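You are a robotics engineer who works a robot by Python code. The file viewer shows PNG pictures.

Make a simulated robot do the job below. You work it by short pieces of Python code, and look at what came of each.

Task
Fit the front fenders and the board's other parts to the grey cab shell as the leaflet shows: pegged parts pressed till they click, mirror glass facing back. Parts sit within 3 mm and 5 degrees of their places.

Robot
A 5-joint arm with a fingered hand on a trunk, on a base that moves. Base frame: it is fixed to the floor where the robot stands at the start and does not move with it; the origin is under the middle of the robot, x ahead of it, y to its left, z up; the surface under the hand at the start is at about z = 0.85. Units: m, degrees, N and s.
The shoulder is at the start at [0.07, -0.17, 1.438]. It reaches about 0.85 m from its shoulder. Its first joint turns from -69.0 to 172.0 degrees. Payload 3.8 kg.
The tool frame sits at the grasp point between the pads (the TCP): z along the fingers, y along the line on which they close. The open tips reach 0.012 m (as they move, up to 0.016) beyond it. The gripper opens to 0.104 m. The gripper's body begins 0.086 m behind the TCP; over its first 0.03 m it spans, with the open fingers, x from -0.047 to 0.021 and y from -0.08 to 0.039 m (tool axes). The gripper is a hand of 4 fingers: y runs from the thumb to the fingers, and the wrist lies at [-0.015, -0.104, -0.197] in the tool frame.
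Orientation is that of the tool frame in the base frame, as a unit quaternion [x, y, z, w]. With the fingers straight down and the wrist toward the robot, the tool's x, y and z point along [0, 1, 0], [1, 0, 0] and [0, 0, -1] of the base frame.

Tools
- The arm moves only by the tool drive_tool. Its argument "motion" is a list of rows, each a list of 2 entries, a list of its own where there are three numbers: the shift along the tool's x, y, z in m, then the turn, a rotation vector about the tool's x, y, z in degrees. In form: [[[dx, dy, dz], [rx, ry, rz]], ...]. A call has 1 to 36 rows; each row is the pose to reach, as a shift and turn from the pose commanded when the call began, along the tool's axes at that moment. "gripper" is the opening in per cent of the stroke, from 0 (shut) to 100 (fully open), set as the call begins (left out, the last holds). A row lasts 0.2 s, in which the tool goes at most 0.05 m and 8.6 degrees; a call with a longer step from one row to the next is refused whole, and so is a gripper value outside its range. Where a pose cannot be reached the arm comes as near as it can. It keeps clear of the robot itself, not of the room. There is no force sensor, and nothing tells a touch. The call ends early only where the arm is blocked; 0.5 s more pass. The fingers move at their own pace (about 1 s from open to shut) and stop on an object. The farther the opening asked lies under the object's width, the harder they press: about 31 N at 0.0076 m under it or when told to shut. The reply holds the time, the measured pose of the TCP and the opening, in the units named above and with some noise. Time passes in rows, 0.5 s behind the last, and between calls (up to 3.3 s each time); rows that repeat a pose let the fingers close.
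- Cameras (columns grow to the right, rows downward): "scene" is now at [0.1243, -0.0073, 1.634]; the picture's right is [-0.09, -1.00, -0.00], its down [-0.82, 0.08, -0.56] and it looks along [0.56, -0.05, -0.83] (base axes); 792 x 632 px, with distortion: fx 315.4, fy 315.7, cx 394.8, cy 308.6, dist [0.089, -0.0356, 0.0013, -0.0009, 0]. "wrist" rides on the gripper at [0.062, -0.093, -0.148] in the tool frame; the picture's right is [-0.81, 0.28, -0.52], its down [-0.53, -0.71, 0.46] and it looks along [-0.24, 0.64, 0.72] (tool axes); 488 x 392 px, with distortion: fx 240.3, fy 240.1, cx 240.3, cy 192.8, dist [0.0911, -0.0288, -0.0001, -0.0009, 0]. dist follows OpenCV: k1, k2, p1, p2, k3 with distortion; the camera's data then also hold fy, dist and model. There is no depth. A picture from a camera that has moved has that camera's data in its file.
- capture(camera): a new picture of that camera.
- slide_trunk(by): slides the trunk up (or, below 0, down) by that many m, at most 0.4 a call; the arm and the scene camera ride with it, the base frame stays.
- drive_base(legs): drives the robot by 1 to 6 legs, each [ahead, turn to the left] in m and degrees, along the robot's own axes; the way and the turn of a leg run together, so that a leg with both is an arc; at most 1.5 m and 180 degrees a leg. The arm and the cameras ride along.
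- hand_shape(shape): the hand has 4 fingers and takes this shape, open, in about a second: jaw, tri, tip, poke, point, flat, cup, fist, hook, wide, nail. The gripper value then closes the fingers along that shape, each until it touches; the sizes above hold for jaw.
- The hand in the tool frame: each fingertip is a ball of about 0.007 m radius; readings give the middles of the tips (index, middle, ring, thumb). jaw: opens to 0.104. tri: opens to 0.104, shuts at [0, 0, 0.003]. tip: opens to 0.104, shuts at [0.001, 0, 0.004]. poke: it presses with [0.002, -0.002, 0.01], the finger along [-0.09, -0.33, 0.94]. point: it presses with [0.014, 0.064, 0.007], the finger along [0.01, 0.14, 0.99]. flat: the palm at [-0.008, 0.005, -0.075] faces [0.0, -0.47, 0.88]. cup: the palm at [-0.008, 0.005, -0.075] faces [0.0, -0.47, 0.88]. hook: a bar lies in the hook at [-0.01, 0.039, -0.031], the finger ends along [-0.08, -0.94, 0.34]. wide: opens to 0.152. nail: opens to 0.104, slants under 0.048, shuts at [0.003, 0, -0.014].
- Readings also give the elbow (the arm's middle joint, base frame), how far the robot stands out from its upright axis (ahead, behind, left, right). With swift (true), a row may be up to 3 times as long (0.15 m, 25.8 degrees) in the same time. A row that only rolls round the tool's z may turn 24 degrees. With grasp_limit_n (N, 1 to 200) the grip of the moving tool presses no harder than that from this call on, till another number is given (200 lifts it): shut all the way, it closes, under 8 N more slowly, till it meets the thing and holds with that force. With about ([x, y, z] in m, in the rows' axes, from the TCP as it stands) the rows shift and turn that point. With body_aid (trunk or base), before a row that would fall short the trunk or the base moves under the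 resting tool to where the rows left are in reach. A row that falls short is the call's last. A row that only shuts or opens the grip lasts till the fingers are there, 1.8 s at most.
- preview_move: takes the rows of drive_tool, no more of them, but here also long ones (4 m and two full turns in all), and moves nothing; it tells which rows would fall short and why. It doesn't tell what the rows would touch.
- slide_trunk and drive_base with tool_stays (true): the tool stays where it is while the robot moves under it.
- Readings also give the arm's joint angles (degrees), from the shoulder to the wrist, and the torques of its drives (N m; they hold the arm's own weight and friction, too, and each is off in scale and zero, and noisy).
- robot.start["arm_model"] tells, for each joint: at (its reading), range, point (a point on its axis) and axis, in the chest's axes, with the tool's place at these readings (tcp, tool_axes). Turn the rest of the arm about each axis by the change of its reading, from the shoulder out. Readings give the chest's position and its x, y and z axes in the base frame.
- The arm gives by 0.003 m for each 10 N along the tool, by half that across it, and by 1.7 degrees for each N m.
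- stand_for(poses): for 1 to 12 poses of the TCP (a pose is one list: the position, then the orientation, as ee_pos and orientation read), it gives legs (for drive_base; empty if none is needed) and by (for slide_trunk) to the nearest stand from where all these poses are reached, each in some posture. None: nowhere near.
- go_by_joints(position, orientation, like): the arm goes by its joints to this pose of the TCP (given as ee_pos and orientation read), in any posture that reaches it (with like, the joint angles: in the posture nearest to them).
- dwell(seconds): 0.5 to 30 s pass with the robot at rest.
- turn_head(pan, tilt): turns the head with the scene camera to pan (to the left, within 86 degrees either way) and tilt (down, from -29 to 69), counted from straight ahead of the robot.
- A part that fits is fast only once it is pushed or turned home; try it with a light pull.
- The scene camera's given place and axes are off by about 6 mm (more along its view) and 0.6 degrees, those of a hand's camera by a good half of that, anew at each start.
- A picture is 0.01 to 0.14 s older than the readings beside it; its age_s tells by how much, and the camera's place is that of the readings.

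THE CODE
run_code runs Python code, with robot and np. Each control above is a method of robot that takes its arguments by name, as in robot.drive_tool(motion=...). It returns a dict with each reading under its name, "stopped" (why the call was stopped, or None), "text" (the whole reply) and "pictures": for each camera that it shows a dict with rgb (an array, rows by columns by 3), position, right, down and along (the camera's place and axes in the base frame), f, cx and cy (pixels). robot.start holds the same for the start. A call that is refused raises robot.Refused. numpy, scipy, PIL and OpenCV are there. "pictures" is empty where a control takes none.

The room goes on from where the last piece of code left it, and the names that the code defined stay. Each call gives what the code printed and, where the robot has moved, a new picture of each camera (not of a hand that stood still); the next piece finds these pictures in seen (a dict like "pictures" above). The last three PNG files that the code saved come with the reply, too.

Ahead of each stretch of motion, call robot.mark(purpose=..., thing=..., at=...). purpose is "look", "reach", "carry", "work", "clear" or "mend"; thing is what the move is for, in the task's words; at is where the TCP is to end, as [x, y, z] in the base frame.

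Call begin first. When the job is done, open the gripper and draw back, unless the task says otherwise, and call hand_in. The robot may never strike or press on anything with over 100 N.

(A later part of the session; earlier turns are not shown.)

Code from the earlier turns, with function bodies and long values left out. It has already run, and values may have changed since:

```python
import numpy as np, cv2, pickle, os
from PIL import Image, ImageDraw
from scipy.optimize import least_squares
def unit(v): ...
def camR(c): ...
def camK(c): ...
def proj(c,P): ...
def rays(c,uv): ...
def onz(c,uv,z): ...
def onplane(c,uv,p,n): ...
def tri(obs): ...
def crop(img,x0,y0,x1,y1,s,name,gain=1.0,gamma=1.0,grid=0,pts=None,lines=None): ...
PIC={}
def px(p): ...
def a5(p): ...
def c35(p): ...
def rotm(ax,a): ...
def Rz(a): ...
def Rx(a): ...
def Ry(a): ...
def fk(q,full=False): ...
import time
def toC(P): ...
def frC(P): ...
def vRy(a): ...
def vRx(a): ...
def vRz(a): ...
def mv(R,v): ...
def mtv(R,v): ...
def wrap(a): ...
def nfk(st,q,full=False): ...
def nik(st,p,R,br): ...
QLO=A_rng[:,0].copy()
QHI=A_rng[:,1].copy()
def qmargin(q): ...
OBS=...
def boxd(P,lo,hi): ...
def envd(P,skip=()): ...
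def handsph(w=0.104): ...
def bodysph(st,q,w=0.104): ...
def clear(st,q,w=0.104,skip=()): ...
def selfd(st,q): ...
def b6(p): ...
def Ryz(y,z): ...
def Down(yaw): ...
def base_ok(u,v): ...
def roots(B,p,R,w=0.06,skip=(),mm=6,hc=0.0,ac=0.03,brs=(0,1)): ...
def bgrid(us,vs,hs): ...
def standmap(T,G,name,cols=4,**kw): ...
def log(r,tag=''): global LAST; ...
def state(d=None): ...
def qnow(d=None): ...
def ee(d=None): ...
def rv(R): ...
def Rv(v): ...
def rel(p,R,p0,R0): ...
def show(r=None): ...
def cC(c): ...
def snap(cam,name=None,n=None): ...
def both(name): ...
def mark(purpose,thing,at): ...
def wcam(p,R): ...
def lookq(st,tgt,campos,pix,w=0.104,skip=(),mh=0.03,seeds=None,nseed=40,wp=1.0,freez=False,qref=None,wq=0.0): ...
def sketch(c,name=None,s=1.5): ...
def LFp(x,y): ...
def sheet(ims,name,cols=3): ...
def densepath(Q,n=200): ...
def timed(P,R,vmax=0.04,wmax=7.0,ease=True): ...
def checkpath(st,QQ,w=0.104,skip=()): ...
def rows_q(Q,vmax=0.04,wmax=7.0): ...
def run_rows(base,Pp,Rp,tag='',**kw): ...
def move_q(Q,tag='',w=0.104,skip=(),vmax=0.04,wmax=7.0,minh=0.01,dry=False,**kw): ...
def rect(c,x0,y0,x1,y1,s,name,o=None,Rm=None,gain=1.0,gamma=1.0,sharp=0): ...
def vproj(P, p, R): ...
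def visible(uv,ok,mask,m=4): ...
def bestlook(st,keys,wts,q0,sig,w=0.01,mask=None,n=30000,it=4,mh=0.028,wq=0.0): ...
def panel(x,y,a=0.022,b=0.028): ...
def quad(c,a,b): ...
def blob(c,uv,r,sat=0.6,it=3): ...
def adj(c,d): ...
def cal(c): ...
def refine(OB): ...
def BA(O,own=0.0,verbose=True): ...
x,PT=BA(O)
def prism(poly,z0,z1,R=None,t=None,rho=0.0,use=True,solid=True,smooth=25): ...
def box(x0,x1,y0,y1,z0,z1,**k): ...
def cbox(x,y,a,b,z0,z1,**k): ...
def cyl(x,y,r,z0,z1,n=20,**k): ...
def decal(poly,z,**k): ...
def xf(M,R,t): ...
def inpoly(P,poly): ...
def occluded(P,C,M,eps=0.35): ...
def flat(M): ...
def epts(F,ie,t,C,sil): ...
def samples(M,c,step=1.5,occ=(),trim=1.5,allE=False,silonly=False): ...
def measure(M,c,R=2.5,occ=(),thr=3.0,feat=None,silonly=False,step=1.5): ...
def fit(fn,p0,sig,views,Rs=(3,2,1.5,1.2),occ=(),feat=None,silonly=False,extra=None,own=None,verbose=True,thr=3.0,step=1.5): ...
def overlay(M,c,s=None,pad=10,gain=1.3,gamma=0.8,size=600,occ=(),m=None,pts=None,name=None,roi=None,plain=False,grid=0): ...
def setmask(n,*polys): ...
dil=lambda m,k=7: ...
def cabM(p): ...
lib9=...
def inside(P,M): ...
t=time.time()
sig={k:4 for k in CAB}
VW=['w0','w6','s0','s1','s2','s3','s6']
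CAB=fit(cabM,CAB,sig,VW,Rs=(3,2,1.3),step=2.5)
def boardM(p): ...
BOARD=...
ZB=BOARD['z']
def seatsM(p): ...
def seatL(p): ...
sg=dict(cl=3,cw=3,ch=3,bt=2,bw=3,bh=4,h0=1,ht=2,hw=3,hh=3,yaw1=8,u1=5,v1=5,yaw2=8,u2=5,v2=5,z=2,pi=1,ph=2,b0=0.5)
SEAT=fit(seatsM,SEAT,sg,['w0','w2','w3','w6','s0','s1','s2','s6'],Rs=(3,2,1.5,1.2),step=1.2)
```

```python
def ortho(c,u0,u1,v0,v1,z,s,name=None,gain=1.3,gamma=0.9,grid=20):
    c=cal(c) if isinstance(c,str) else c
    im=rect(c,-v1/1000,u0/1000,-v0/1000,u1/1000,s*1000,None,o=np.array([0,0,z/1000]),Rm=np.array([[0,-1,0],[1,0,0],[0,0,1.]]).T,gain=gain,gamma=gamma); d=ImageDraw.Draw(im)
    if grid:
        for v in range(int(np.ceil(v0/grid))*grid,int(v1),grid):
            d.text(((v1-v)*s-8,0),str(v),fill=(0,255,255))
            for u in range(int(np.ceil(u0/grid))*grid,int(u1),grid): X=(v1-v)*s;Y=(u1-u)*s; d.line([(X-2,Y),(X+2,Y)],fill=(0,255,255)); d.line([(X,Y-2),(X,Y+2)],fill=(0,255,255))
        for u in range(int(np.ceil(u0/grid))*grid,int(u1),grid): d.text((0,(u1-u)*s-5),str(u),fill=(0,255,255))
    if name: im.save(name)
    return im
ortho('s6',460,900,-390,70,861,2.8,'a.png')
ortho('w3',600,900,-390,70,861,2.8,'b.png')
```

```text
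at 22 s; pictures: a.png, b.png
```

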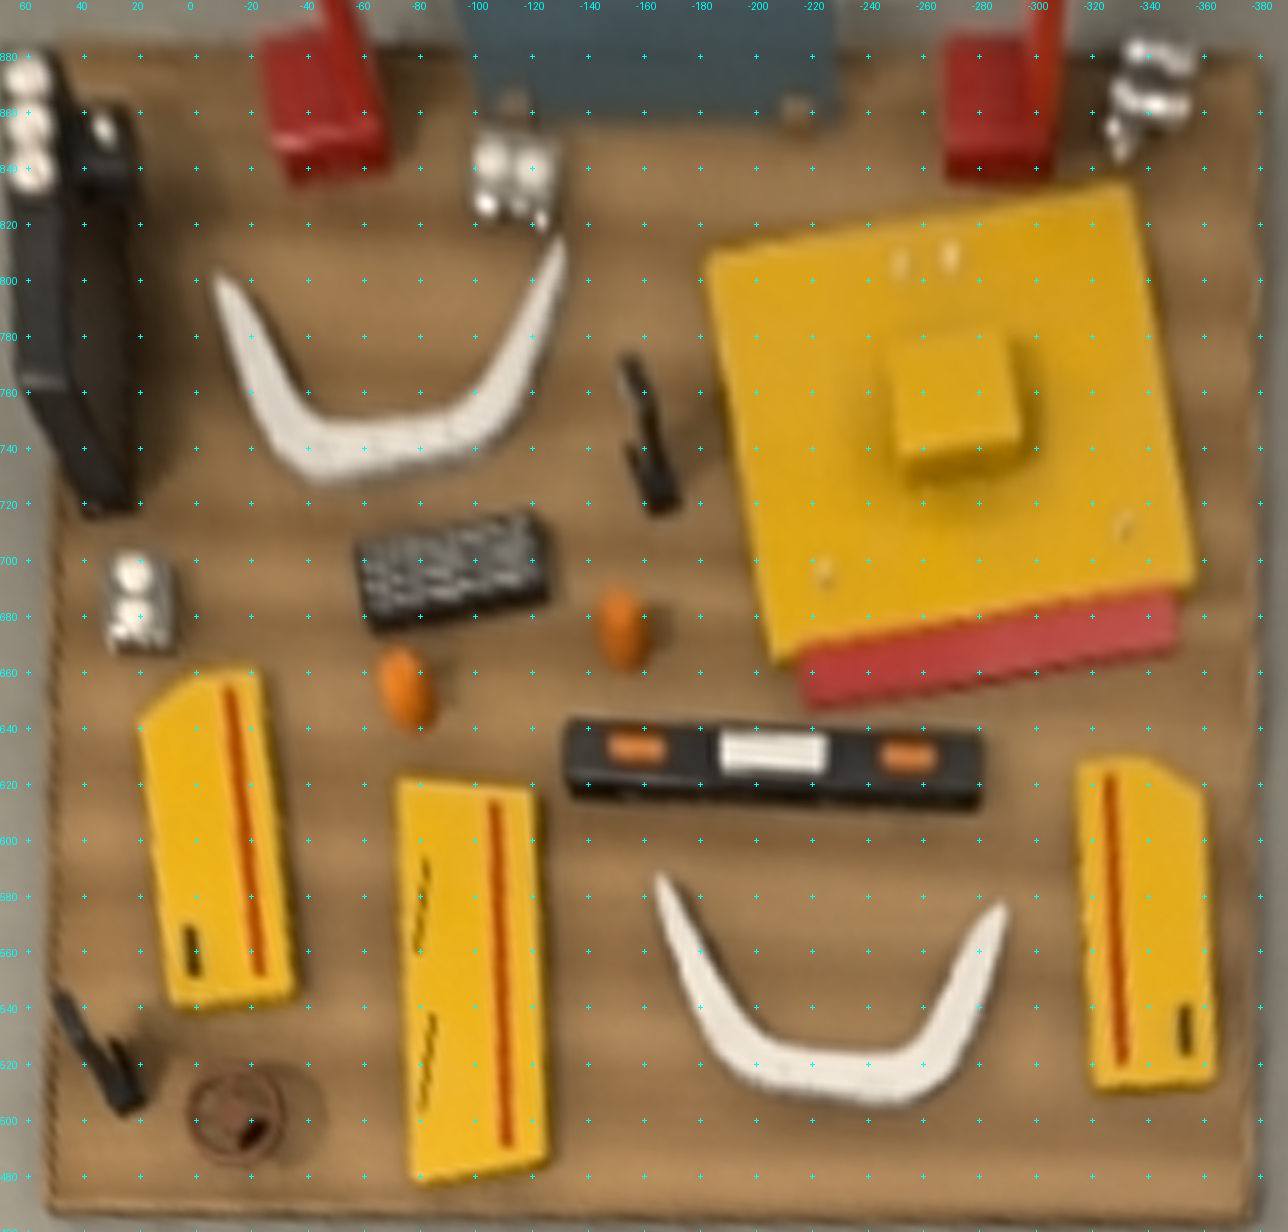

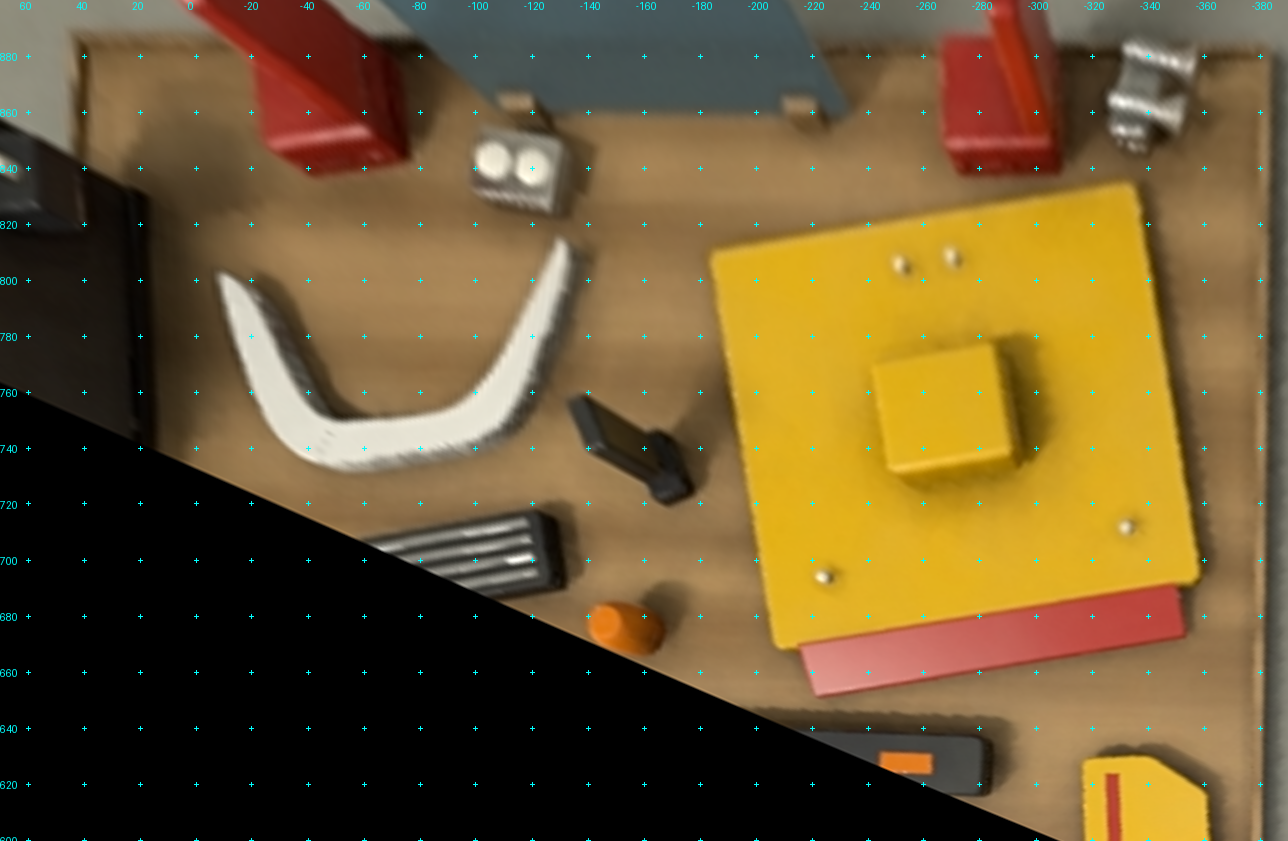

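```python
OBS['table']=([0.29,-1.25,0.0],[0.985,0.22,0.848]); OBS['wall']=([0.975,-2,0],[2,2,3]); OBS['parts']=([0.468,-0.382,0.85],[0.892,0.057,0.93]); OBS['cab']=([0.412,-0.70,0.85],[0.565,-0.487,1.09])
LF_o=np.array([0.742,-0.445,0.848])
for nm,ob in dict(tFL=[('s0',px((102,853))),('s6',(113,540)),('s2',(151,551))],tBL=[('s0',px((29,358))),('s6',(232,282)),('s2',(245,307))],lBL=[('s0',(430,255.4)),('s6',(445,324)),('w0',(109.8,131))],lTR=[('s0',(538.6,120.2)),('w0',(336.3,87.4)),('w5',(267,337))],leg=[('s0',px((268,868))),('s6',(267,572)),('s2',(273,576))]).items(): print(nm,*tri([(cal(n),uv) for n,uv in ob]))
def seatgrasp(th):  # in the seat frame (x forward)
    t=np.radians(th); return np.array([4.5,0,70.5]),Ryz([0,-1,0],[-np.sin(t),0,-np.cos(t)])
T={}
for th in (40,50):
    g,Rg=seatgrasp(th)
    for i in (1,2):
        Rs=Rz(SEAT['yaw%d'%i]); T['seat%d pick %d'%(i,th)]=((np.array([SEAT['u%d'%i],SEAT['v%d'%i],SEAT['z']])+Rs@g)/1000,Rs@Rg)
    for nm,v in (('L',-562),('R',-626)):
        Rs=Rz(179.4); T['place %s %d'%(nm,th)]=((np.array([543,v,972])+Rs@g)/1000,Rs@Rg)
G=bgrid([0.02,-0.08],np.arange(-0.85,0.6,0.05),np.arange(-40,121,5))
standmap(T,G,'a.png',skip=('cab','parts','leaf'),hc=-0.01,w=0.03)
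```

```text
tFL [0.3004 0.2098 0.8399] [array([0.17, 0.21]), array([ 0.9 , -0.99]), array([-0.77,  0.57])]
tBL [0.9651 0.2031 0.8516] [array([0.46, 1.54]), array([ 0.19, -1.28]), array([-0.08, -0.22])]
lBL [ 0.7297 -0.4418  0.8528] [array([-0.03,  0.01]), array([0.08, 0.16]), array([ 0.02, -0.25])]
lTR [ 0.8845 -0.8627  1.1119] [array([ 0.29, -0.46]), array([ 0.2 , -0.36]), array([-1.75, -0.9 ])]
leg [ 0.3452  0.2006 -0.0143] [array([-0.16, -0.05]), array([-1.17, -0.01]), array([1.22, 0.15])]
at 22 s; pictures: a.png
```

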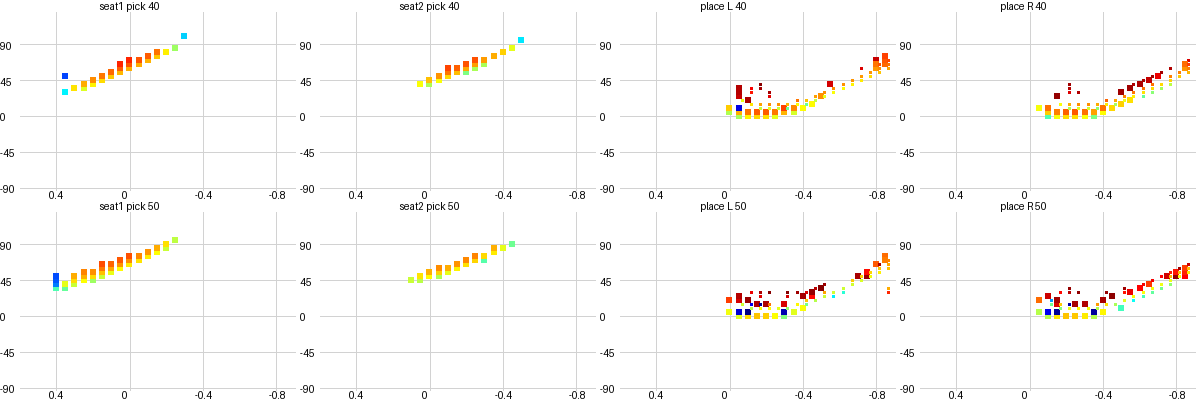

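```python
OBS['table']=([0.293,-1.25,0.0],[0.975,0.21,0.848]); OBS['wall']=([0.965,-2,0],[2,2,3]); LF_o=np.array([0.728,-0.442,0.85])
def lst(p,R,piv,hs=np.arange(-30,121,4),every=1,**kw):
    B=np.array([[piv[0],piv[1],h] for h in hs]); kw.setdefault('skip',('cab','parts','leaf')); kw.setdefault('hc',-0.01); r=roots(B,p,R,**kw)
    for row in r[::every]: print('   h %4.0f z %.3f q'%(B[int(row[0]),2],row[1]),row[2:7].round(0),'slope %.2f arm %.3f'%(row[7],row[9]),'elbow',nfk(np.r_[B[int(row[0])],row[1]],row[2:7],True)[3].round(2))
for piv in ((0.015,-0.27),(0.02,-0.15)):
  for k in ('seat1 pick 50','seat2 pick 50','place L 50'):
    print(piv,k); lst(*T[k],piv,w=0.03)
```

```text
(0.015, -0.27) seat1 pick 50
   h   98 z 1.070 q [ 33.  81.  26. -79.  11.] slope 1.60 arm 0.042 elbow [ 0.5  -0.08  1.04]
(0.015, -0.27) seat2 pick 50
   h   70 z 1.228 q [ 17.  64.  49. -79.  24.] slope -1.28 arm 0.085 elbow [ 0.51 -0.3   1.09]
   h   74 z 1.284 q [ 14.  62.  37. -69.  29.] slope -2.23 arm 0.085 elbow [ 0.5  -0.27  1.14]
(0.015, -0.27) place L 50
   h   14 z 1.425 q [-40.  79. 102.  14.  -2.] slope 5.87 arm 0.046 elbow [ 0.19 -0.75  1.36]
   h   18 z 1.465 q [-41.  72.  96.  17.  -6.] slope 5.47 arm 0.046 elbow [ 0.19 -0.73  1.37]
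   h    2 z 0.926 q [  4. 134.  97.  46.  60.] slope 1.11 arm 0.046 elbow [ 0.11 -0.68  1.16]
   h    2 z 1.259 q [-27. 106. 115.  12.  21.] slope -3.63 arm 0.046 elbow [ 0.17 -0.76  1.33]
(0.02, -0.15) seat1 pick 50
   h   78 z 1.203 q [ 19.  65.  50. -81.  22.] slope -1.00 arm 0.078 elbow [ 0.52 -0.11  1.08]
   h   82 z 1.270 q [ 15.  63.  38. -71.  28.] slope -1.98 arm 0.085 elbow [ 0.51 -0.08  1.13]
(0.02, -0.15) seat2 pick 50
   h   58 z 1.213 q [ 18.  63.  57. -76.  18.] slope -1.08 arm 0.073 elbow [ 0.5  -0.28  1.07]
   h   62 z 1.279 q [ 12.  61.  47. -67.  25.] slope -1.69 arm 0.085 elbow [ 0.49 -0.25  1.12]
   h   66 z 1.318 q [  9.  60.  36. -59.  29.] slope -2.31 arm 0.085 elbow [ 0.5  -0.22  1.16]
(0.02, -0.15) place L 50
   h   -2 z 0.957 q [ -5. 127.  81.  60.  49.] slope 1.08 arm 0.046 elbow [ 0.12 -0.59  1.16]
   h   -2 z 1.240 q [-27. 106.  95.  35.  20.] slope -2.81 arm 0.046 elbow [ 0.14 -0.65  1.31]
   h    2 z 0.876 q [ -1. 131.  68.  72.  55.] slope 1.42 arm 0.046 elbow [ 0.14 -0.57  1.1 ]
at 22 s; pictures: none, as the robot has not moved
```

```python
print(clear(state(),qnow(),0.104))
pS,RS=T['seat2 pick 50']
mark('reach','seat',pS)
r=log(robot.hand_shape(shape='tip'),'shape'); print(r['text'])
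w7,s7=both('7')
crop(s7,490,150,640,300,7,'a.png',gain=1.8,grid=10)
```

```text
(np.float64(0.030035221364824012), np.float64(0.13959256547656707))
t: 22.7
ee_pos: [0.7712, -0.3548, 1.1025]
orientation: [0.076, 0.98, -0.022, -0.185]
gripper_width: 0.0987
shape: tip
fingertips: [[-0.0001, 0.0578, 0.002], [-0.0089, -0.0023, -0.0455], [-0.0246, -0.0068, -0.0513], [-0.0002, -0.0591, 0.0012]]
joint angles: [-52.8, 115.6, 0.0, 48.3, 0.0, 80.2, 97.3]
joint torques: [10.38, 6.6, -0.67, -4.15, 0.1, 0.5, 0.15]
elbow: [0.5745, -0.4515, 1.3849]
trunk travel left (down, up): [-0.773, 0.167]
robot x, y, heading: [0.0963, -0.256, 44.0]
stands out: [0.489, 0.272, 0.309, 0.728]
chest position: [0.0971, -0.2556, 1.3206]
chest axes: [[0.7167, 0.6973, 0.0], [-0.6973, 0.7167, 0.0003], [0.0002, -0.0002, 1.0]]
head pan, tilt: [-30.1, 45.0]
at 23 s; pictures: scene, wrist, a.png
```

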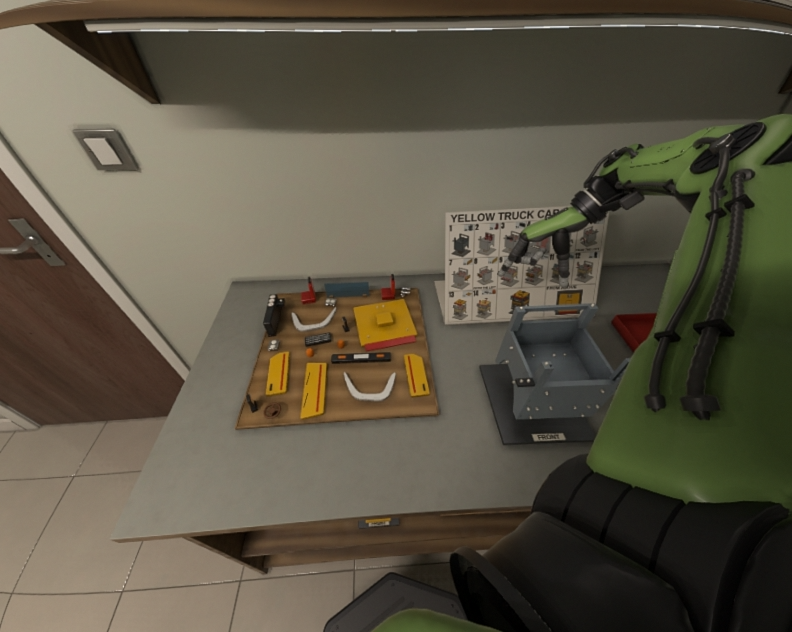

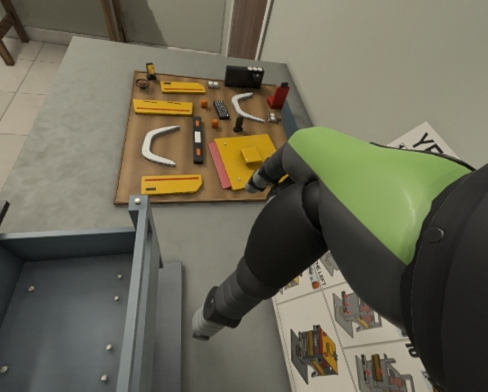

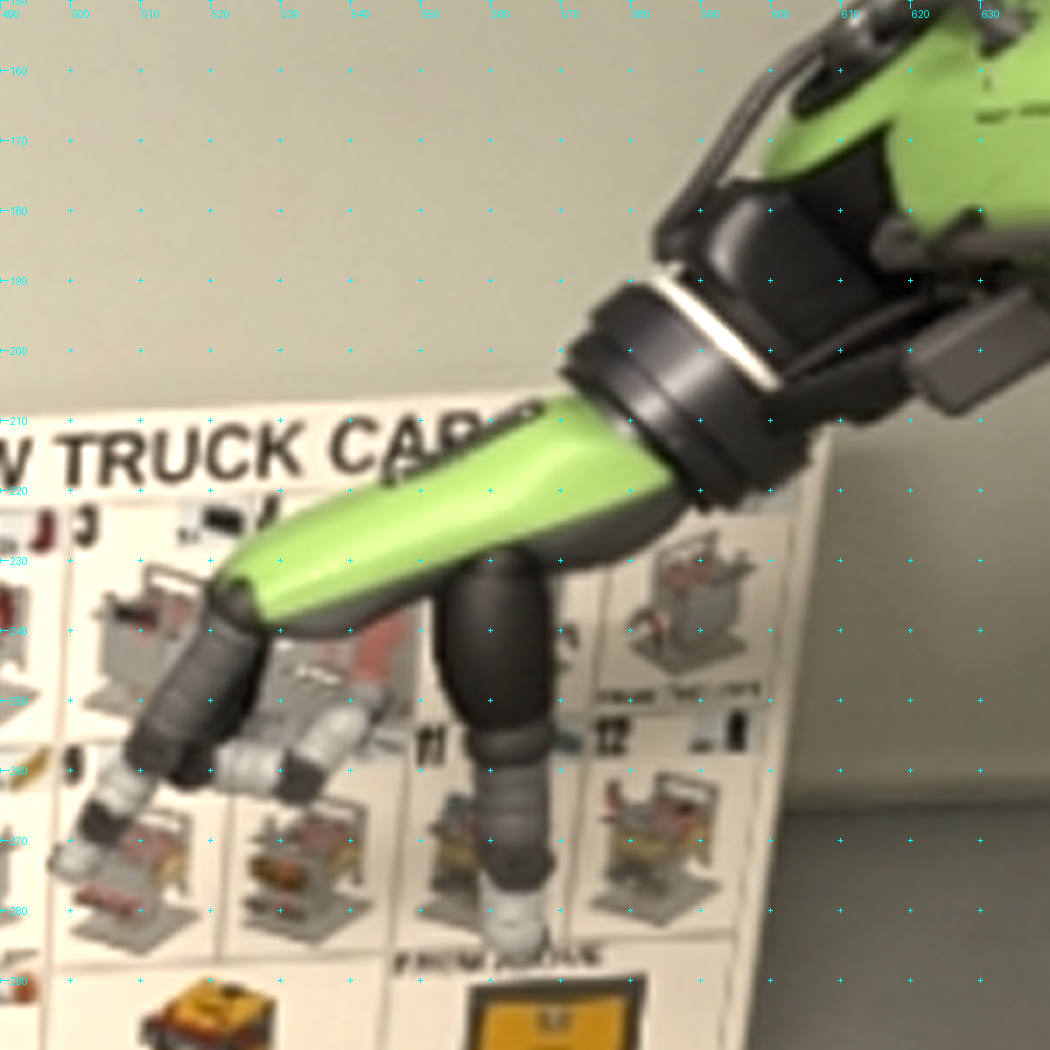

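```python
MOUNT_R=Rv([-33.39,48.29,142.49]); MOUNT_p=np.array([0.0622,-0.0928,-0.1478])
def toolof(c):
    R=camR(c)@MOUNT_R.T; return c['position']-R@MOUNT_p,R
def handview(sn,wn,x=0,s=5,box=(-130,90,-200,30)):
    p,R=toolof(PIC[wn]); c=cal(sn); y0,y1,z0,z1=box
    im=rect(c,-y1/1000,-z1/1000,-y0/1000,-z0/1000,s*1000,None,o=p+R[:,0]*x/1000,Rm=np.c_[-R[:,1],-R[:,2],R[:,0]],gain=1.8,gamma=0.8); d=ImageDraw.Draw(im)
    for y in range(int(np.ceil(y0/20))*20,y1,20):
        d.text(((y1-y)*s-8,0),str(y),fill=(255,0,255))
        for z in range(int(np.ceil(z0/20))*20,z1,20): X=(y1-y)*s;Y=(z-z0)*s; d.line([(X-3,Y),(X+3,Y)],fill=(255,0,255)); d.line([(X,Y-3),(X,Y+3)],fill=(255,0,255))
    for z in range(int(np.ceil(z0/20))*20,z1,20): d.text((0,(z-z0)*s-5),str(z),fill=(255,0,255))
    for f in PIC[wn]['read']['fingertips']:
        q=onplane(c,proj(c,p+R@np.array(f)),p+R[:,0]*x/1000,R[:,0])[0]; q=R.T@(q-p)*1000; X=(y1-q[1])*s;Y=(q[2]-z0)*s; d.ellipse([X-7*s,Y-7*s,X+7*s,Y+7*s],outline=(0,255,0))
    print('view dir in tool',R.T@unit(p-c['position']))
    return im
sheet([handview('s7','w7',s=3.2),handview('s6','w6',s=3.2)],'a.png')
sheet([handview('s0','w0',s=3.2),handview('s5','w5',s=3.2)],'b.png')
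print(PIC['w6']['read']['fingertips'])
ims=[]
for n in ('w6','w7'):
    c=cal(n); p,R=toolof(PIC[n]); L=[]
    for f in PIC[n]['read']['fingertips']:
        P=p+R@np.array(f); u=proj(c,P)[0]; rr=0.007/np.linalg.norm(P-c['position'])*240; a=np.linspace(0,6.3,30); L.append(u+rr*np.c_[np.cos(a),np.sin(a)])
    ims.append(crop(c,170,120,340,350,3.5,None,gain=2,gamma=0.8,lines=L,grid=20))
sheet(ims,'c.png')
```

```text
view dir in tool [-0.9626 -0.0585  0.2645]
view dir in tool [-0.9628 -0.0584  0.264 ]
view dir in tool [-0.5295  0.59    0.6095]
view dir in tool [-0.4529  0.201   0.8686]
[[0.0053, 0.012, 0.004], [-0.011, 0.0129, 0.0039], [-0.0273, 0.0135, 0.0011], [0.0003, -0.0127, 0.0028]]
at 23 s; pictures: a.png, b.png, c.png
```

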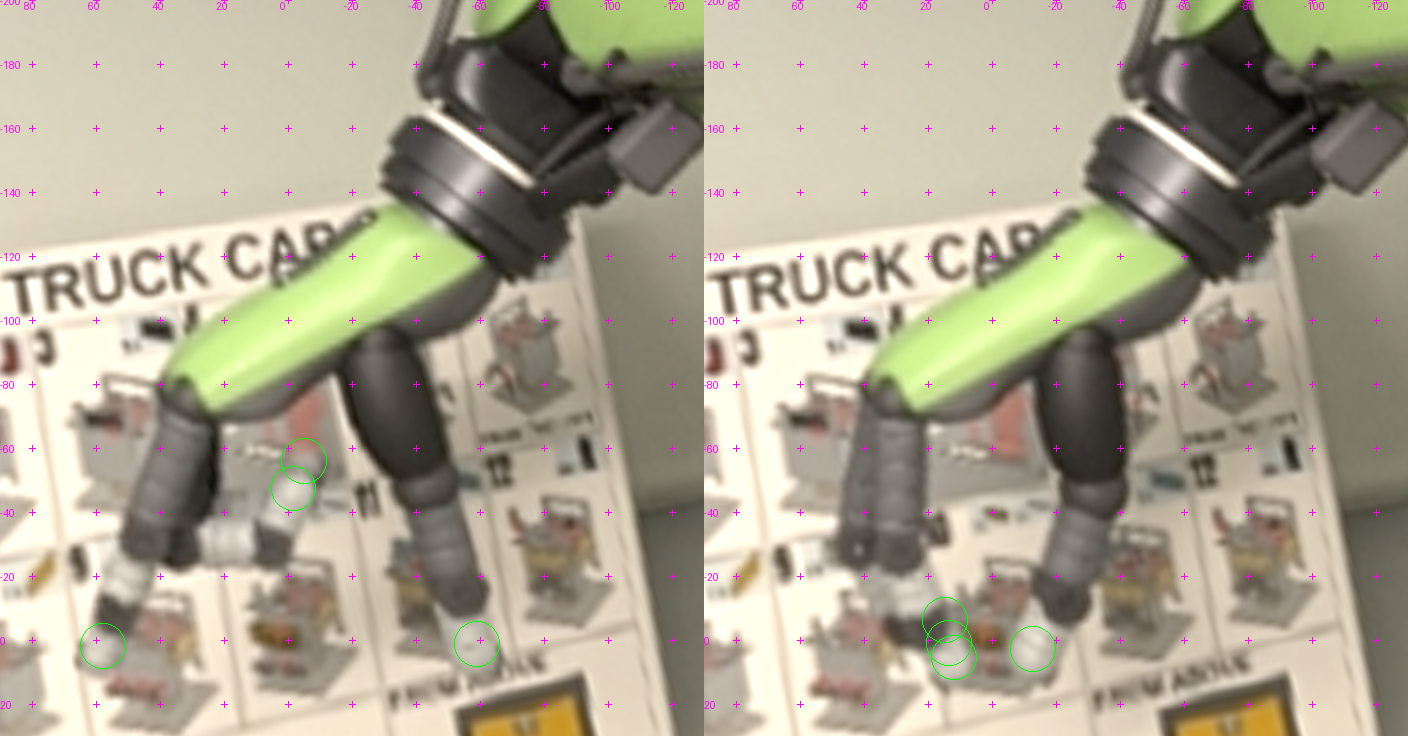

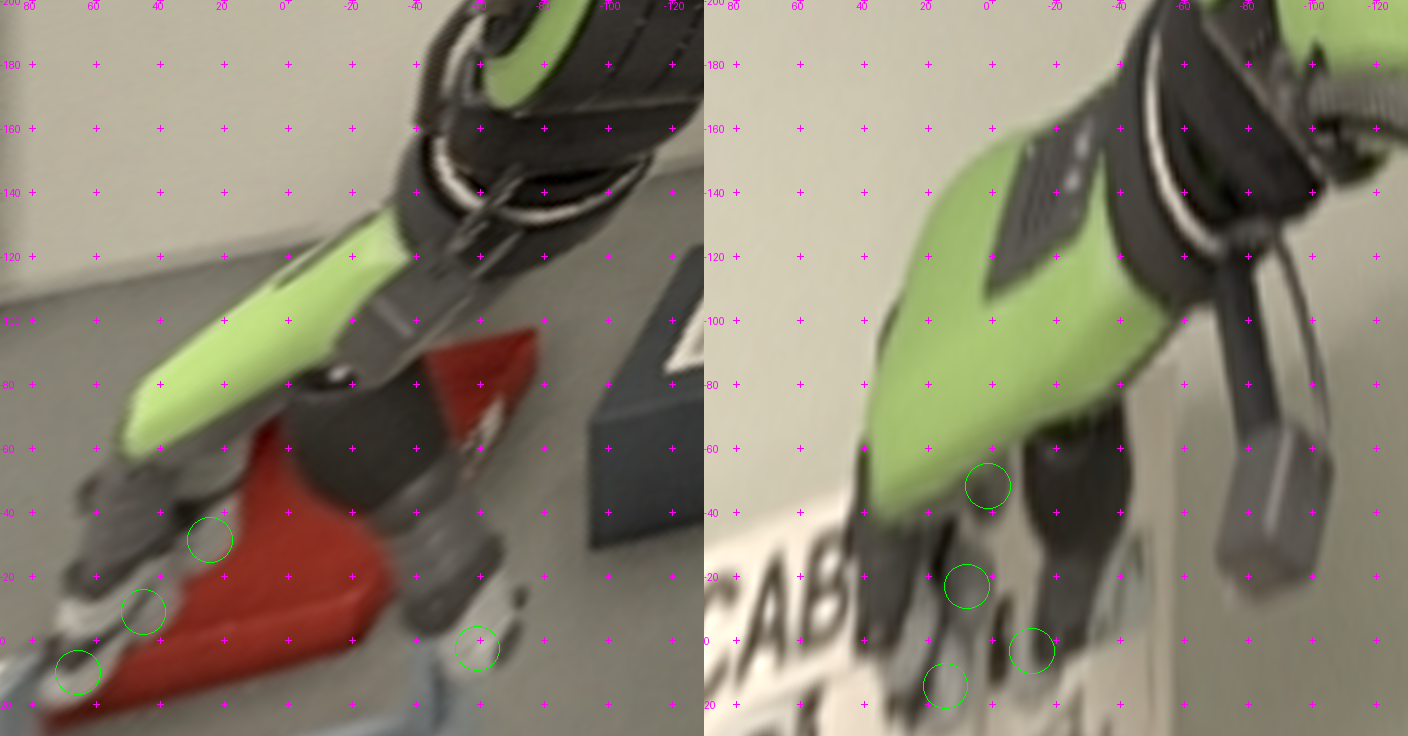

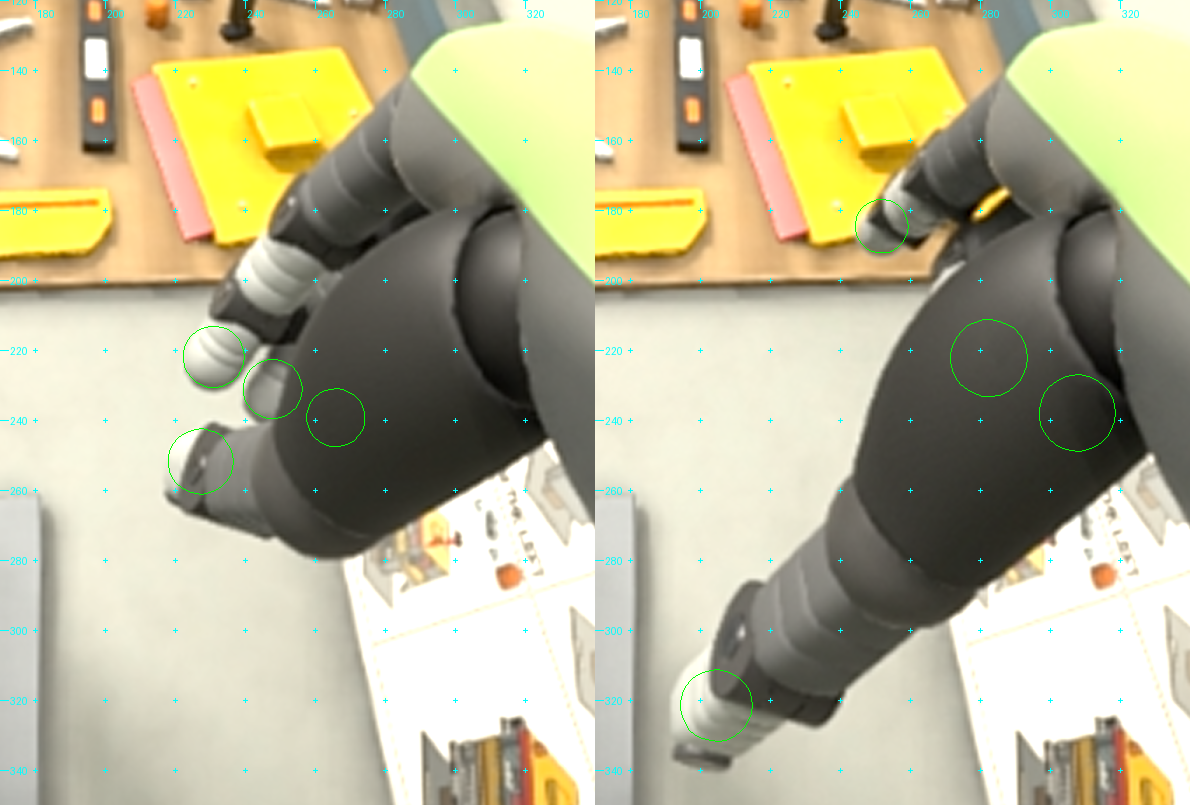

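```python
lib10=r'''
def sdist(P,M,which=False):
    D=[]
    for p in M:
        if not p['solid']: D.append(np.full(len(P),1e3)); continue
        q=(P-p['t'])@p['R']; a=p['poly'][None]; e=(np.roll(p['poly'],-1,0)-p['poly'])[None]; w=q[:,None,:2]-a
        t=np.clip((w*e).sum(-1)/((e*e).sum(-1)+1e-12),0,1); d=np.linalg.norm(w-t[...,None]*e,axis=-1).min(1)*np.where(inpoly(q[:,:2],p['poly']),-1,1)
        dz=np.maximum(p['z'][0]-q[:,2],q[:,2]-p['z'][1]); D.append(np.hypot(np.maximum(d,0),np.maximum(dz,0))+np.minimum(np.maximum(d,dz),0))
    D=np.array(D); return (D.min(0),D.argmin(0)) if which else D.min(0)
def handmm(w,shape='jaw',tips=None):
    """spheres (x,y,z,r) in mm, and their names"""
    h=w/2+7.3; k=(h-12.3)/46.; L=[]; N=[]
    def chain(nm,pts):
        pts=np.array(pts,float)
        for a,b in zip(pts[:-1],pts[1:]):
            n=max(2,int(np.linalg.norm(a[:3]-b[:3])/(0.55*min(a[3],b[3]))))
            for t in np.linspace(0,1,n,endpoint=False): L.append(a+(b-a)*t); N.append(nm)
        L.append(pts[-1]); N.append(nm)
    two=shape in('tip','nail'); xi=0.5 if two else 5.7; dz=dict(nail=-14,wide=-14).get(shape,0)
    T=[(xi,h,3.5+dz),(-11,h+0.7,4+dz),(-28,h+1,0.5+dz),(0,-h-0.5,2.5+dz)] if tips is None else [tuple(np.array(t)*1000) for t in tips]
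    bend=0 if shape!='nail' else 1
    chain('index',[(*T[0],7),(T[0][0]+1,T[0][1]+10-14*k,T[0][2]-11,7.3),(xi+4,29+15*k+8*bend,-29,8),(10,32,-75,9)])
    if two:
        chain('middle',[(-9,-2,-45.5,7),(-9,5,-27,7.5),(-9,35,-27,8),(-9,36,-73,9)])
    else: chain('middle',[(*T[1],7),(-11,T[1][1]+15-13*k,T[1][2]-7,7.3),(-11,41+14*k,-25,8),(-10,36,-73,9)])
    if two or shape=='tri': chain('ring',[(-25,-7,-51,7),(-26,0,-33,7.5),(-28,30,-31,8),(-31,34,-76,9)])
    else: chain('ring',[(*T[2],7),(-29,T[2][1]+14-13*k,T[2][2]-6,7.3),(-30,39+16*k,-27,8),(-31,34,-76,9)])
    chain('thumb',[(*T[3],7.3),(2,T[3][1]-10+14*k,T[3][2]-15,8.5),(5,-32-11*k,-47,9.5),(8,-29-5*k,-66,14),(9,-29,-86,13)])
    for x in (6,-12,-31): chain('palm',[(x,24,-86,16),(x,-12,-103,17),(x,-42,-115,17)])
    chain('wrist',[(-15,-58,-137,36),(-15,-104,-197,37)])
    chain('cam',[(62,-93,-148,15),(67,-106,-163,17)]); chain('cam',[(15,-80,-147,8),(62,-100,-157,8)])
    return np.array(L),np.array(N)
def room(p,R,M,w,shape='jaw',tips=None):
    H,N=handmm(w,shape,tips); d=sdist(p+H[:,:3]@R.T,M)-H[:,3]
    return {n:round(float(d[N==n].min()),1) for n in dict.fromkeys(N.tolist())}
def cabT(): return Rz(CAB['yaw']),np.array([CAB['u'],CAB['v'],0])
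def incab(p,R=np.eye(3)):
    Rc,t=cabT(); return Rc@np.asarray(p,float)+t,Rc@R
def tocab(P):
    Rc,t=cabT(); return (np.asarray(P)-t)@Rc
'''
open('/workdir/lib10.py','w').write(lib10); exec(lib10)
for k in PT:
    if k[0].isupper(): print(k,tocab(PT[k]*1000).round(1),end='; ')
print()
for k,uv in dict(D1=(31,288.2),D2=(4.4,368.8),S1=(119.6,275.8),S4=(104,377.4)).items(): print(k,tocab(onz(cal('w6'),uv,0.9755)[0]*1000))
MC=cabM(CAB)
for th in (25,30,35,40,45,50,55):
    g,Rg=seatgrasp(th)
    for y in (32,-32):
        t,Rs=incab([122,y,CAB['zf']],Rz(180)); print(th,y,room(t+Rs@g-Rs@Rg@[0,0,3],Rs@Rg,MC,32,'tip'))
```

```text
B1 [ -4.2  51.4 925.1]; B2 [ -2.9 -49.  923.4]; DL1 [  97.5   78.  1013.2]; FL [   8.2   70.5 1088.8]; FeL1 [ 93.4  77.3 972.7]; FeL2 [ 50.4  76.4 965.2]; G1 [ -4.7  24.4 960.5]; G2 [ -2.2 -21.8 955.9]; L1 [ -3.7  65.5 958.4]; L2 [ -3.   49.2 957.2]; L4 [-12.5 -49.8 975.6]; ML1 [   7.    97.7 1040.9]; ML2 [   7.1   85.8 1040.6]; P1 [  -3.5   49.7 1014.5]; P2 [  -1.8  -49.1 1010.5]; RL [ 133.6   67.5 1089.1]; RR [ 135.9  -68.4 1086.5]; S1 [102.2  43.  976.5]; S2 [102.4  21.  976.9]; S3 [102.2 -20.9 976.2]; S4 [102.4 -43.  976.3]; 
D1 [ 24.8865  40.2801 975.5   ]
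D2 [ 25.1924 -24.3053 975.5   ]
S1 [102.3242  43.2277 975.5   ]
S4 [102.4739 -43.441  975.5   ]
25 32 {'index': 3.8, 'middle': 5.8, 'ring': -7.8, 'thumb': 10.0, 'palm': 38.8, 'wrist': 74.5, 'cam': 53.2}
25 -32 {'index': 10.3, 'middle': 14.1, 'ring': -1.5, 'thumb': 3.3, 'palm': 42.0, 'wrist': 71.1, 'cam': 69.6}
30 32 {'index': 3.8, 'middle': 8.5, 'ring': -5.7, 'thumb': 10.1, 'palm': 41.1, 'wrist': 67.9, 'cam': 43.5}
30 -32 {'index': 10.3, 'middle': 16.8, 'ring': 2.3, 'thumb': 3.3, 'palm': 45.2, 'wrist': 63.1, 'cam': 62.0}
35 32 {'index': 3.7, 'middle': 11.2, 'ring': -1.9, 'thumb': 10.1, 'palm': 38.8, 'wrist': 58.8, 'cam': 34.8}
35 -32 {'index': 10.2, 'middle': 19.5, 'ring': 6.1, 'thumb': 3.3, 'palm': 40.0, 'wrist': 53.5, 'cam': 55.6}
40 32 {'index': 3.7, 'middle': 13.7, 'ring': 1.9, 'thumb': 10.1, 'palm': 31.2, 'wrist': 49.7, 'cam': 28.0}
40 -32 {'index': 10.2, 'middle': 22.1, 'ring': 10.0, 'thumb': 3.4, 'palm': 30.7, 'wrist': 43.9, 'cam': 50.9}
45 32 {'index': 3.6, 'middle': 16.2, 'ring': 5.6, 'thumb': 10.2, 'palm': 24.0, 'wrist': 40.9, 'cam': 23.9}
45 -32 {'index': 10.1, 'middle': 24.7, 'ring': 13.8, 'thumb': 3.4, 'palm': 21.3, 'wrist': 34.4, 'cam': 48.4}
50 32 {'index': 3.6, 'middle': 18.5, 'ring': 9.4, 'thumb': 10.2, 'palm': 17.3, 'wrist': 32.5, 'cam': 23.7}
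50 -32 {'index': 10.0, 'middle': 27.3, 'ring': 17.6, 'thumb': 3.4, 'palm': 11.9, 'wrist': 25.2, 'cam': 48.2}
55 32 {'index': 3.5, 'middle': 20.7, 'ring': 13.1, 'thumb': 10.2, 'palm': 11.7, 'wrist': 24.7, 'cam': 25.3}
55 -32 {'index': 10.0, 'middle': 29.8, 'ring': 21.3, 'thumb': 3.5, 'palm': 2.2, 'wrist': 16.3, 'cam': 42.4}
at 23 s; pictures: none, as the robot has not moved
```

```python
lib11=r'''
def tool():
    c=cC(robot.capture(camera='wrist')['pictures']['wrist']); return toolof(c)
def ikw(st,p,R,q0,wr=(1,1,1),pt=np.zeros(3),freez=False):
    """position (of the tool point pt) exact, orientation weighted about the tool's axes"""
    wr=np.array(wr,float); tg=p+R@pt
    def f(x):
        s=np.array(st,float)
        if freez: s[3]=x[5]/100
        P,Q=nfk(s,x[:5]); return np.r_[(P+Q@pt-tg)*1e4,wr*rv(R.T@Q)]
    x0=np.r_[q0,st[3]*100] if freez else np.array(q0,float)
    return least_squares(f,x0,method='lm').x
def offs():
    st=state(); pm,Rm=tool(); q0=qnow(); p0,R0=nfk(st,q0); return st,q0,pm-p0,Rm@R0.T
def line(Ps,Rs=None,wr=(1,1,1),pt=np.zeros(3),n=6):
    """joint vias for straight pieces of the true tool pose; Ps in m"""
    st,q,dp,dR=offs(); pa,Ra=nfk(st,q); Q=[]
    if Rs is None: Rs=[dR@Ra]*len(Ps)
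    for p,R in zip(Ps,Rs):
        pb,Rb=p-dp,dR.T@R; w=rv(Rb@Ra.T)
        for t in np.linspace(0,1,n+1)[1:]:
            q=ikw(st,pa+(pb-pa)*t,Rv(w*t)@Ra,q,wr,pt); Q.append(q)
        pa,Ra=pb,Rb
    P,R=nfk(st,q); line.err=rv(Rb.T@R); return Q
def zfor(p,R,st=None,q0=None):
    st=state() if st is None else st; r=roots(np.array([st[:3]]),p,R,skip=('cab','parts','leaf'),hc=-1,ac=0.0,mm=2)
    if not len(r): return None
    k=np.argmin(np.abs(r[:,1]-st[3])) if q0 is None else np.argmin(np.linalg.norm(r[:,2:7]-q0,axis=1)); return r[k,1],r[k,2:7],r[k,7]
def sweep(legs,st=None,q=None,w=0.104,skip=(),dz=0):
    st=np.array(state() if st is None else st,float); q=qnow() if q is None else q; S=[st.copy()]
    for a,t in legs:
        for i in range(30):
            h=np.radians(st[2]+t/60); st[0]+=a/30*np.cos(h); st[1]+=a/30*np.sin(h); st[2]+=t/30; S.append(st.copy())
    for i in range(10): st[3]+=dz/10; S.append(st.copy())
    S=np.array(S); h,a=clear(S,np.broadcast_to(q,(len(S),5)),w,skip); return dict(hand=round(float(h.min()),3),arm=round(float(a.min()),3),umax=round(float(S[:,0].max()),3),end=st)
def base(legs,w=0.104,skip=(),minh=0.012):
    s=sweep(legs,w=w,skip=skip); print(s); assert s['hand']>minh and s['arm']>0.02 and s['umax']<0.035
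    r=log(robot.drive_base(legs=[[float(a),float(t)] for a,t in legs]),'base'); print('base',r['stopped'],state()); return r
def trunk(z,w=0.104,skip=(),minh=0.01):
    dz=z-state()[3]; s=sweep([],w=w,skip=skip,dz=dz); assert s['hand']>minh and s['arm']>0.015,s
    r=log(robot.slide_trunk(by=float(dz)),'trunk'); print('trunk',r['stopped'],state()); return r
def head(P,offset=(0,0)):
    st=state(); d=Rz(st[2]).T@(np.asarray(P)-st[[0,1,3]])-np.array([0.06,0,0.22]); pan=np.degrees(np.arctan2(d[1],d[0]))+offset[0]; tilt=np.degrees(np.arctan2(-d[2],np.hypot(d[0],d[1])))+offset[1]
    return log(robot.turn_head(pan=float(np.clip(pan,-85,85)),tilt=float(np.clip(tilt,-28,68))),'head')
'''
open('/workdir/lib11.py','w').write(lib11); exec(lib11)
g,Rg=seatgrasp(47); Rs=Rz(SEAT['yaw2']); pS=(np.array([SEAT['u2'],SEAT['v2'],SEAT['z']])+Rs@g)/1000-Rs@Rg@[0,0,0.003]; RS=Rs@Rg
lst(pS,RS,state(),np.arange(66,80,1.5),w=0.03)
mark('reach','seat',pS)
base([[0,72-state()[2]]])
z,qS,sl=zfor(pS,RS); print(z,qS,sl)
trunk(z)
w8,s8=both('8')
```

```text
h   68 z 1.201 q [ 22.  63.  54. -83.  21.] slope -0.75 arm 0.071 elbow [ 0.51 -0.31  1.07]
   h   69 z 1.239 q [ 19.  62.  49. -78.  24.] slope -1.13 arm 0.094 elbow [ 0.51 -0.3   1.1 ]
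   h   70 z 1.265 q [ 17.  61.  44. -74.  27.] slope -1.48 arm 0.094 elbow [ 0.5  -0.29  1.12]
   h   72 z 1.285 q [ 16.  61.  40. -70.  29.] slope -1.86 arm 0.094 elbow [ 0.5  -0.28  1.14]
   h   74 z 1.301 q [ 16.  61.  36. -67.  30.] slope -2.75 arm 0.094 elbow [ 0.5  -0.27  1.15]
   h   75 z 1.313 q [ 16.  60.  31. -63.  31.] slope -2.94 arm 0.094 elbow [ 0.5  -0.25  1.16]
   h   76 z 1.323 q [ 16.  60.  27. -60.  32.] slope -3.16 arm 0.094 elbow [ 0.5  -0.24  1.17]
   h   78 z 1.329 q [ 16.  61.  22. -57.  32.] slope -3.42 arm 0.094 elbow [ 0.5  -0.23  1.18]
{'hand': 0.03, 'arm': 0.09, 'umax': 0.015, 'end': array([ 0.0153, -0.273 , 72.    ,  1.3206])}
base None [ 0.0155 -0.2724 72.3484  1.3206]
1.2903227160558923 [ 16.1329  60.8123  38.7997 -69.0829  29.0479] -1.9046441485782157
trunk None [ 0.0147 -0.272  72.337   1.2913]
at 27 s; pictures: scene, wrist
```

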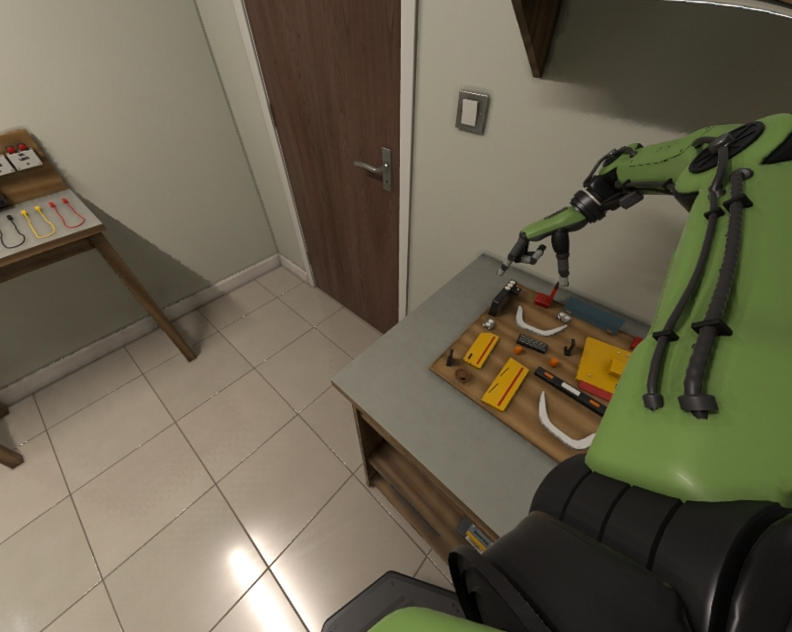

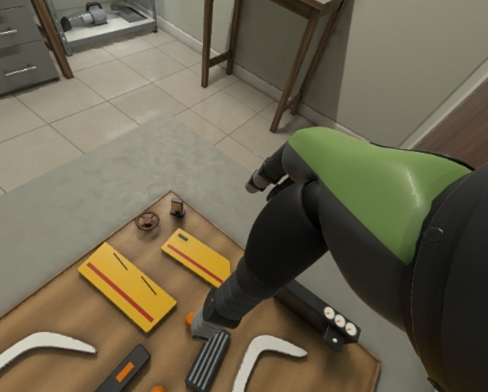

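```python
st=state(); z,qS,sl=zfor(pS,RS)
qpre=ikw(st,pS-RS[:,2]*0.04+[0,0,0.02],RS,qS); print(qpre,rv(RS.T@nfk(st,qpre)[1]))
QQ=densepath([qnow(),qpre],21); P,R=nfk(np.broadcast_to(st,(21,4)),QQ); h,a=clear(np.broadcast_to(st,(21,4)),QQ,0.06)
for i in range(0,21,2): print(QQ[i].round(0),P[i],h[i].round(3),a[i].round(3),wcam(P[i],R[i])['position'])
```

```text
[ 19.318   62.5799  45.2273 -77.1147  25.7128] [ 0.0612 -0.0934  0.0518]
[-53. 116.  48.  80.  97.] [ 0.6569 -0.0415  1.0733] 0.119 0.12 [ 0.6789 -0.1207  1.2396]
[-46. 110.  48.  64.  90.] [ 0.7293 -0.0254  1.0798] 0.135 0.116 [ 0.6959 -0.1387  1.2229]
[-38. 105.  48.  49.  83.] [ 0.8045 -0.0261  1.0975] 0.126 0.119 [ 0.718  -0.1504  1.2045]
[-31. 100.  47.  33.  76.] [ 0.8748 -0.0471  1.1183] 0.053 0.131 [ 0.7434 -0.1591  1.186 ]
[-24.  94.  47.  17.  69.] [ 0.933  -0.0868  1.1334] -0.007 0.13 [ 0.7691 -0.167   1.167 ]
[-17.  89.  47.   2.  62.] [ 0.9733 -0.1388  1.1357] -0.048 0.131 [ 0.7916 -0.1744  1.1461]
[-10.  84.  46. -14.  54.] [ 0.9923 -0.1937  1.1216] -0.067 0.134 [ 0.8073 -0.1798  1.1223]
[ -2.  79.  46. -30.  47.] [ 0.9888 -0.2414  1.0917] -0.065 0.134 [ 0.8137 -0.1801  1.0955]
[  5.  73.  46. -46.  40.] [ 0.9637 -0.2731  1.0512] -0.041 0.129 [ 0.8091 -0.1719  1.0678]
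[ 12.  68.  46. -61.  33.] [ 0.9201 -0.2833  1.0083] -0.005 0.135 [ 0.7934 -0.1523  1.0429]
[ 19.  63.  45. -77.  26.] [ 0.8623 -0.2708  0.9721] 0.027 0.141 [ 0.7676 -0.1206  1.0258]
at 27 s; pictures: none, as the robot has not moved
```

```python
lib12=r'''
def curve(st,qa,qb,w=0.06,skip=(),mh=0.045,ma=0.04,held=None,n=25,init=None):
    t=np.linspace(0,1,n)[:,None]; S=np.broadcast_to(st,(n,4)); qa=np.array(qa,float); qb=np.array(qb,float)
    def Q(x,t=t): return qa+(qb-qa)*t+np.sin(np.pi*t)*x[:5]+np.sin(2*np.pi*t)*x[5:10]+np.sin(3*np.pi*t)*x[10:15]
    def cl(QQ):
        h,a=clear(S,QQ,w,skip)
        if held is not None:
            P,R=nfk(S,QQ); hp=P[:,None]+np.einsum('nij,kj->nki',R,held[:,:3]); h=np.minimum(h,(envd(hp,skip)-held[:,3]).min(1))
        return h,a,selfd(S,QQ)
    h0,a0,s0_=cl(Q(np.zeros(15))); tt=t[:,0]
    lim=lambda v,m: np.minimum(m,np.minimum(v[0]+0.25*tt,v[-1]+0.25*(1-tt)))
    LH,LA,LS=lim(h0,mh),lim(a0,ma),lim(s0_,0.04)
    def f(x):
        QQ=Q(x); h,a,sd=cl(QQ); P,R=nfk(S,QQ); qm=np.minimum(QQ-QLO,QHI-QQ)
        return np.r_[(np.diff(QQ,axis=0)/12).ravel(),(np.diff(P,axis=0)/0.04).ravel(),np.maximum(0,LH-h)/0.002,np.maximum(0,LA-a)/0.002,np.maximum(0,LS-sd)/0.003,np.maximum(0,4-qm).ravel()]
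    best=None
    for x0 in ([np.zeros(15)] if init is None else [np.r_[i,np.zeros(10)] for i in init]):
        o=least_squares(f,x0,max_nfev=30,diff_step=None)
        if best is None or o.cost<best.cost: best=o
    return list(Q(best.x,np.linspace(0,1,41)[1:,None]))
def pathinfo(Q,st=None):
    st=state() if st is None else st; Q=np.array(Q); P,R=nfk(np.broadcast_to(st,(len(Q),4)),Q); print('path len',np.linalg.norm(np.diff(P,axis=0),axis=1).sum().round(3),'direct',np.linalg.norm(P[-1]-P[0]).round(3),'via',P[len(P)//4].round(2),P[len(P)//2].round(2),P[3*len(P)//4].round(2))
'''
open('/workdir/lib12.py','w').write(lib12); exec(lib12)
Q=curve(st,qnow(),qpre,w=0.07); pathinfo(Q)
move_q(Q,'pre seat2',w=0.06,gripper=42)
head(pS)
w9,s9=both('9'); print(LAST['fingertips'],tool()[0],nfk(st,qpre)[0])
sheet([overlay(seatsM(SEAT)[4:],n,size=600,pad=25) for n in ('w9','s9')],'a.png')
```

```text
path len 0.568 direct 0.319 via [ 0.86 -0.03  1.12] [ 0.88 -0.07  1.01] [ 0.91 -0.2   0.96]
25 rows {'hand': 0.003, 'at': 0.75, 'arm': 0.091, 'self': 0.272, 'qm': 13.2} every row is in reach
Traceback (most recent call last):
  File "code36", line 27, in <module>
    move_q(Q,'pre seat2',w=0.06,gripper=42)
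    ~~~~~~^^^^^^^^^^^^^^^^^^^^^^^^^^^^^^^^^
AssertionError
at 27 s; pictures: scene, wrist
```

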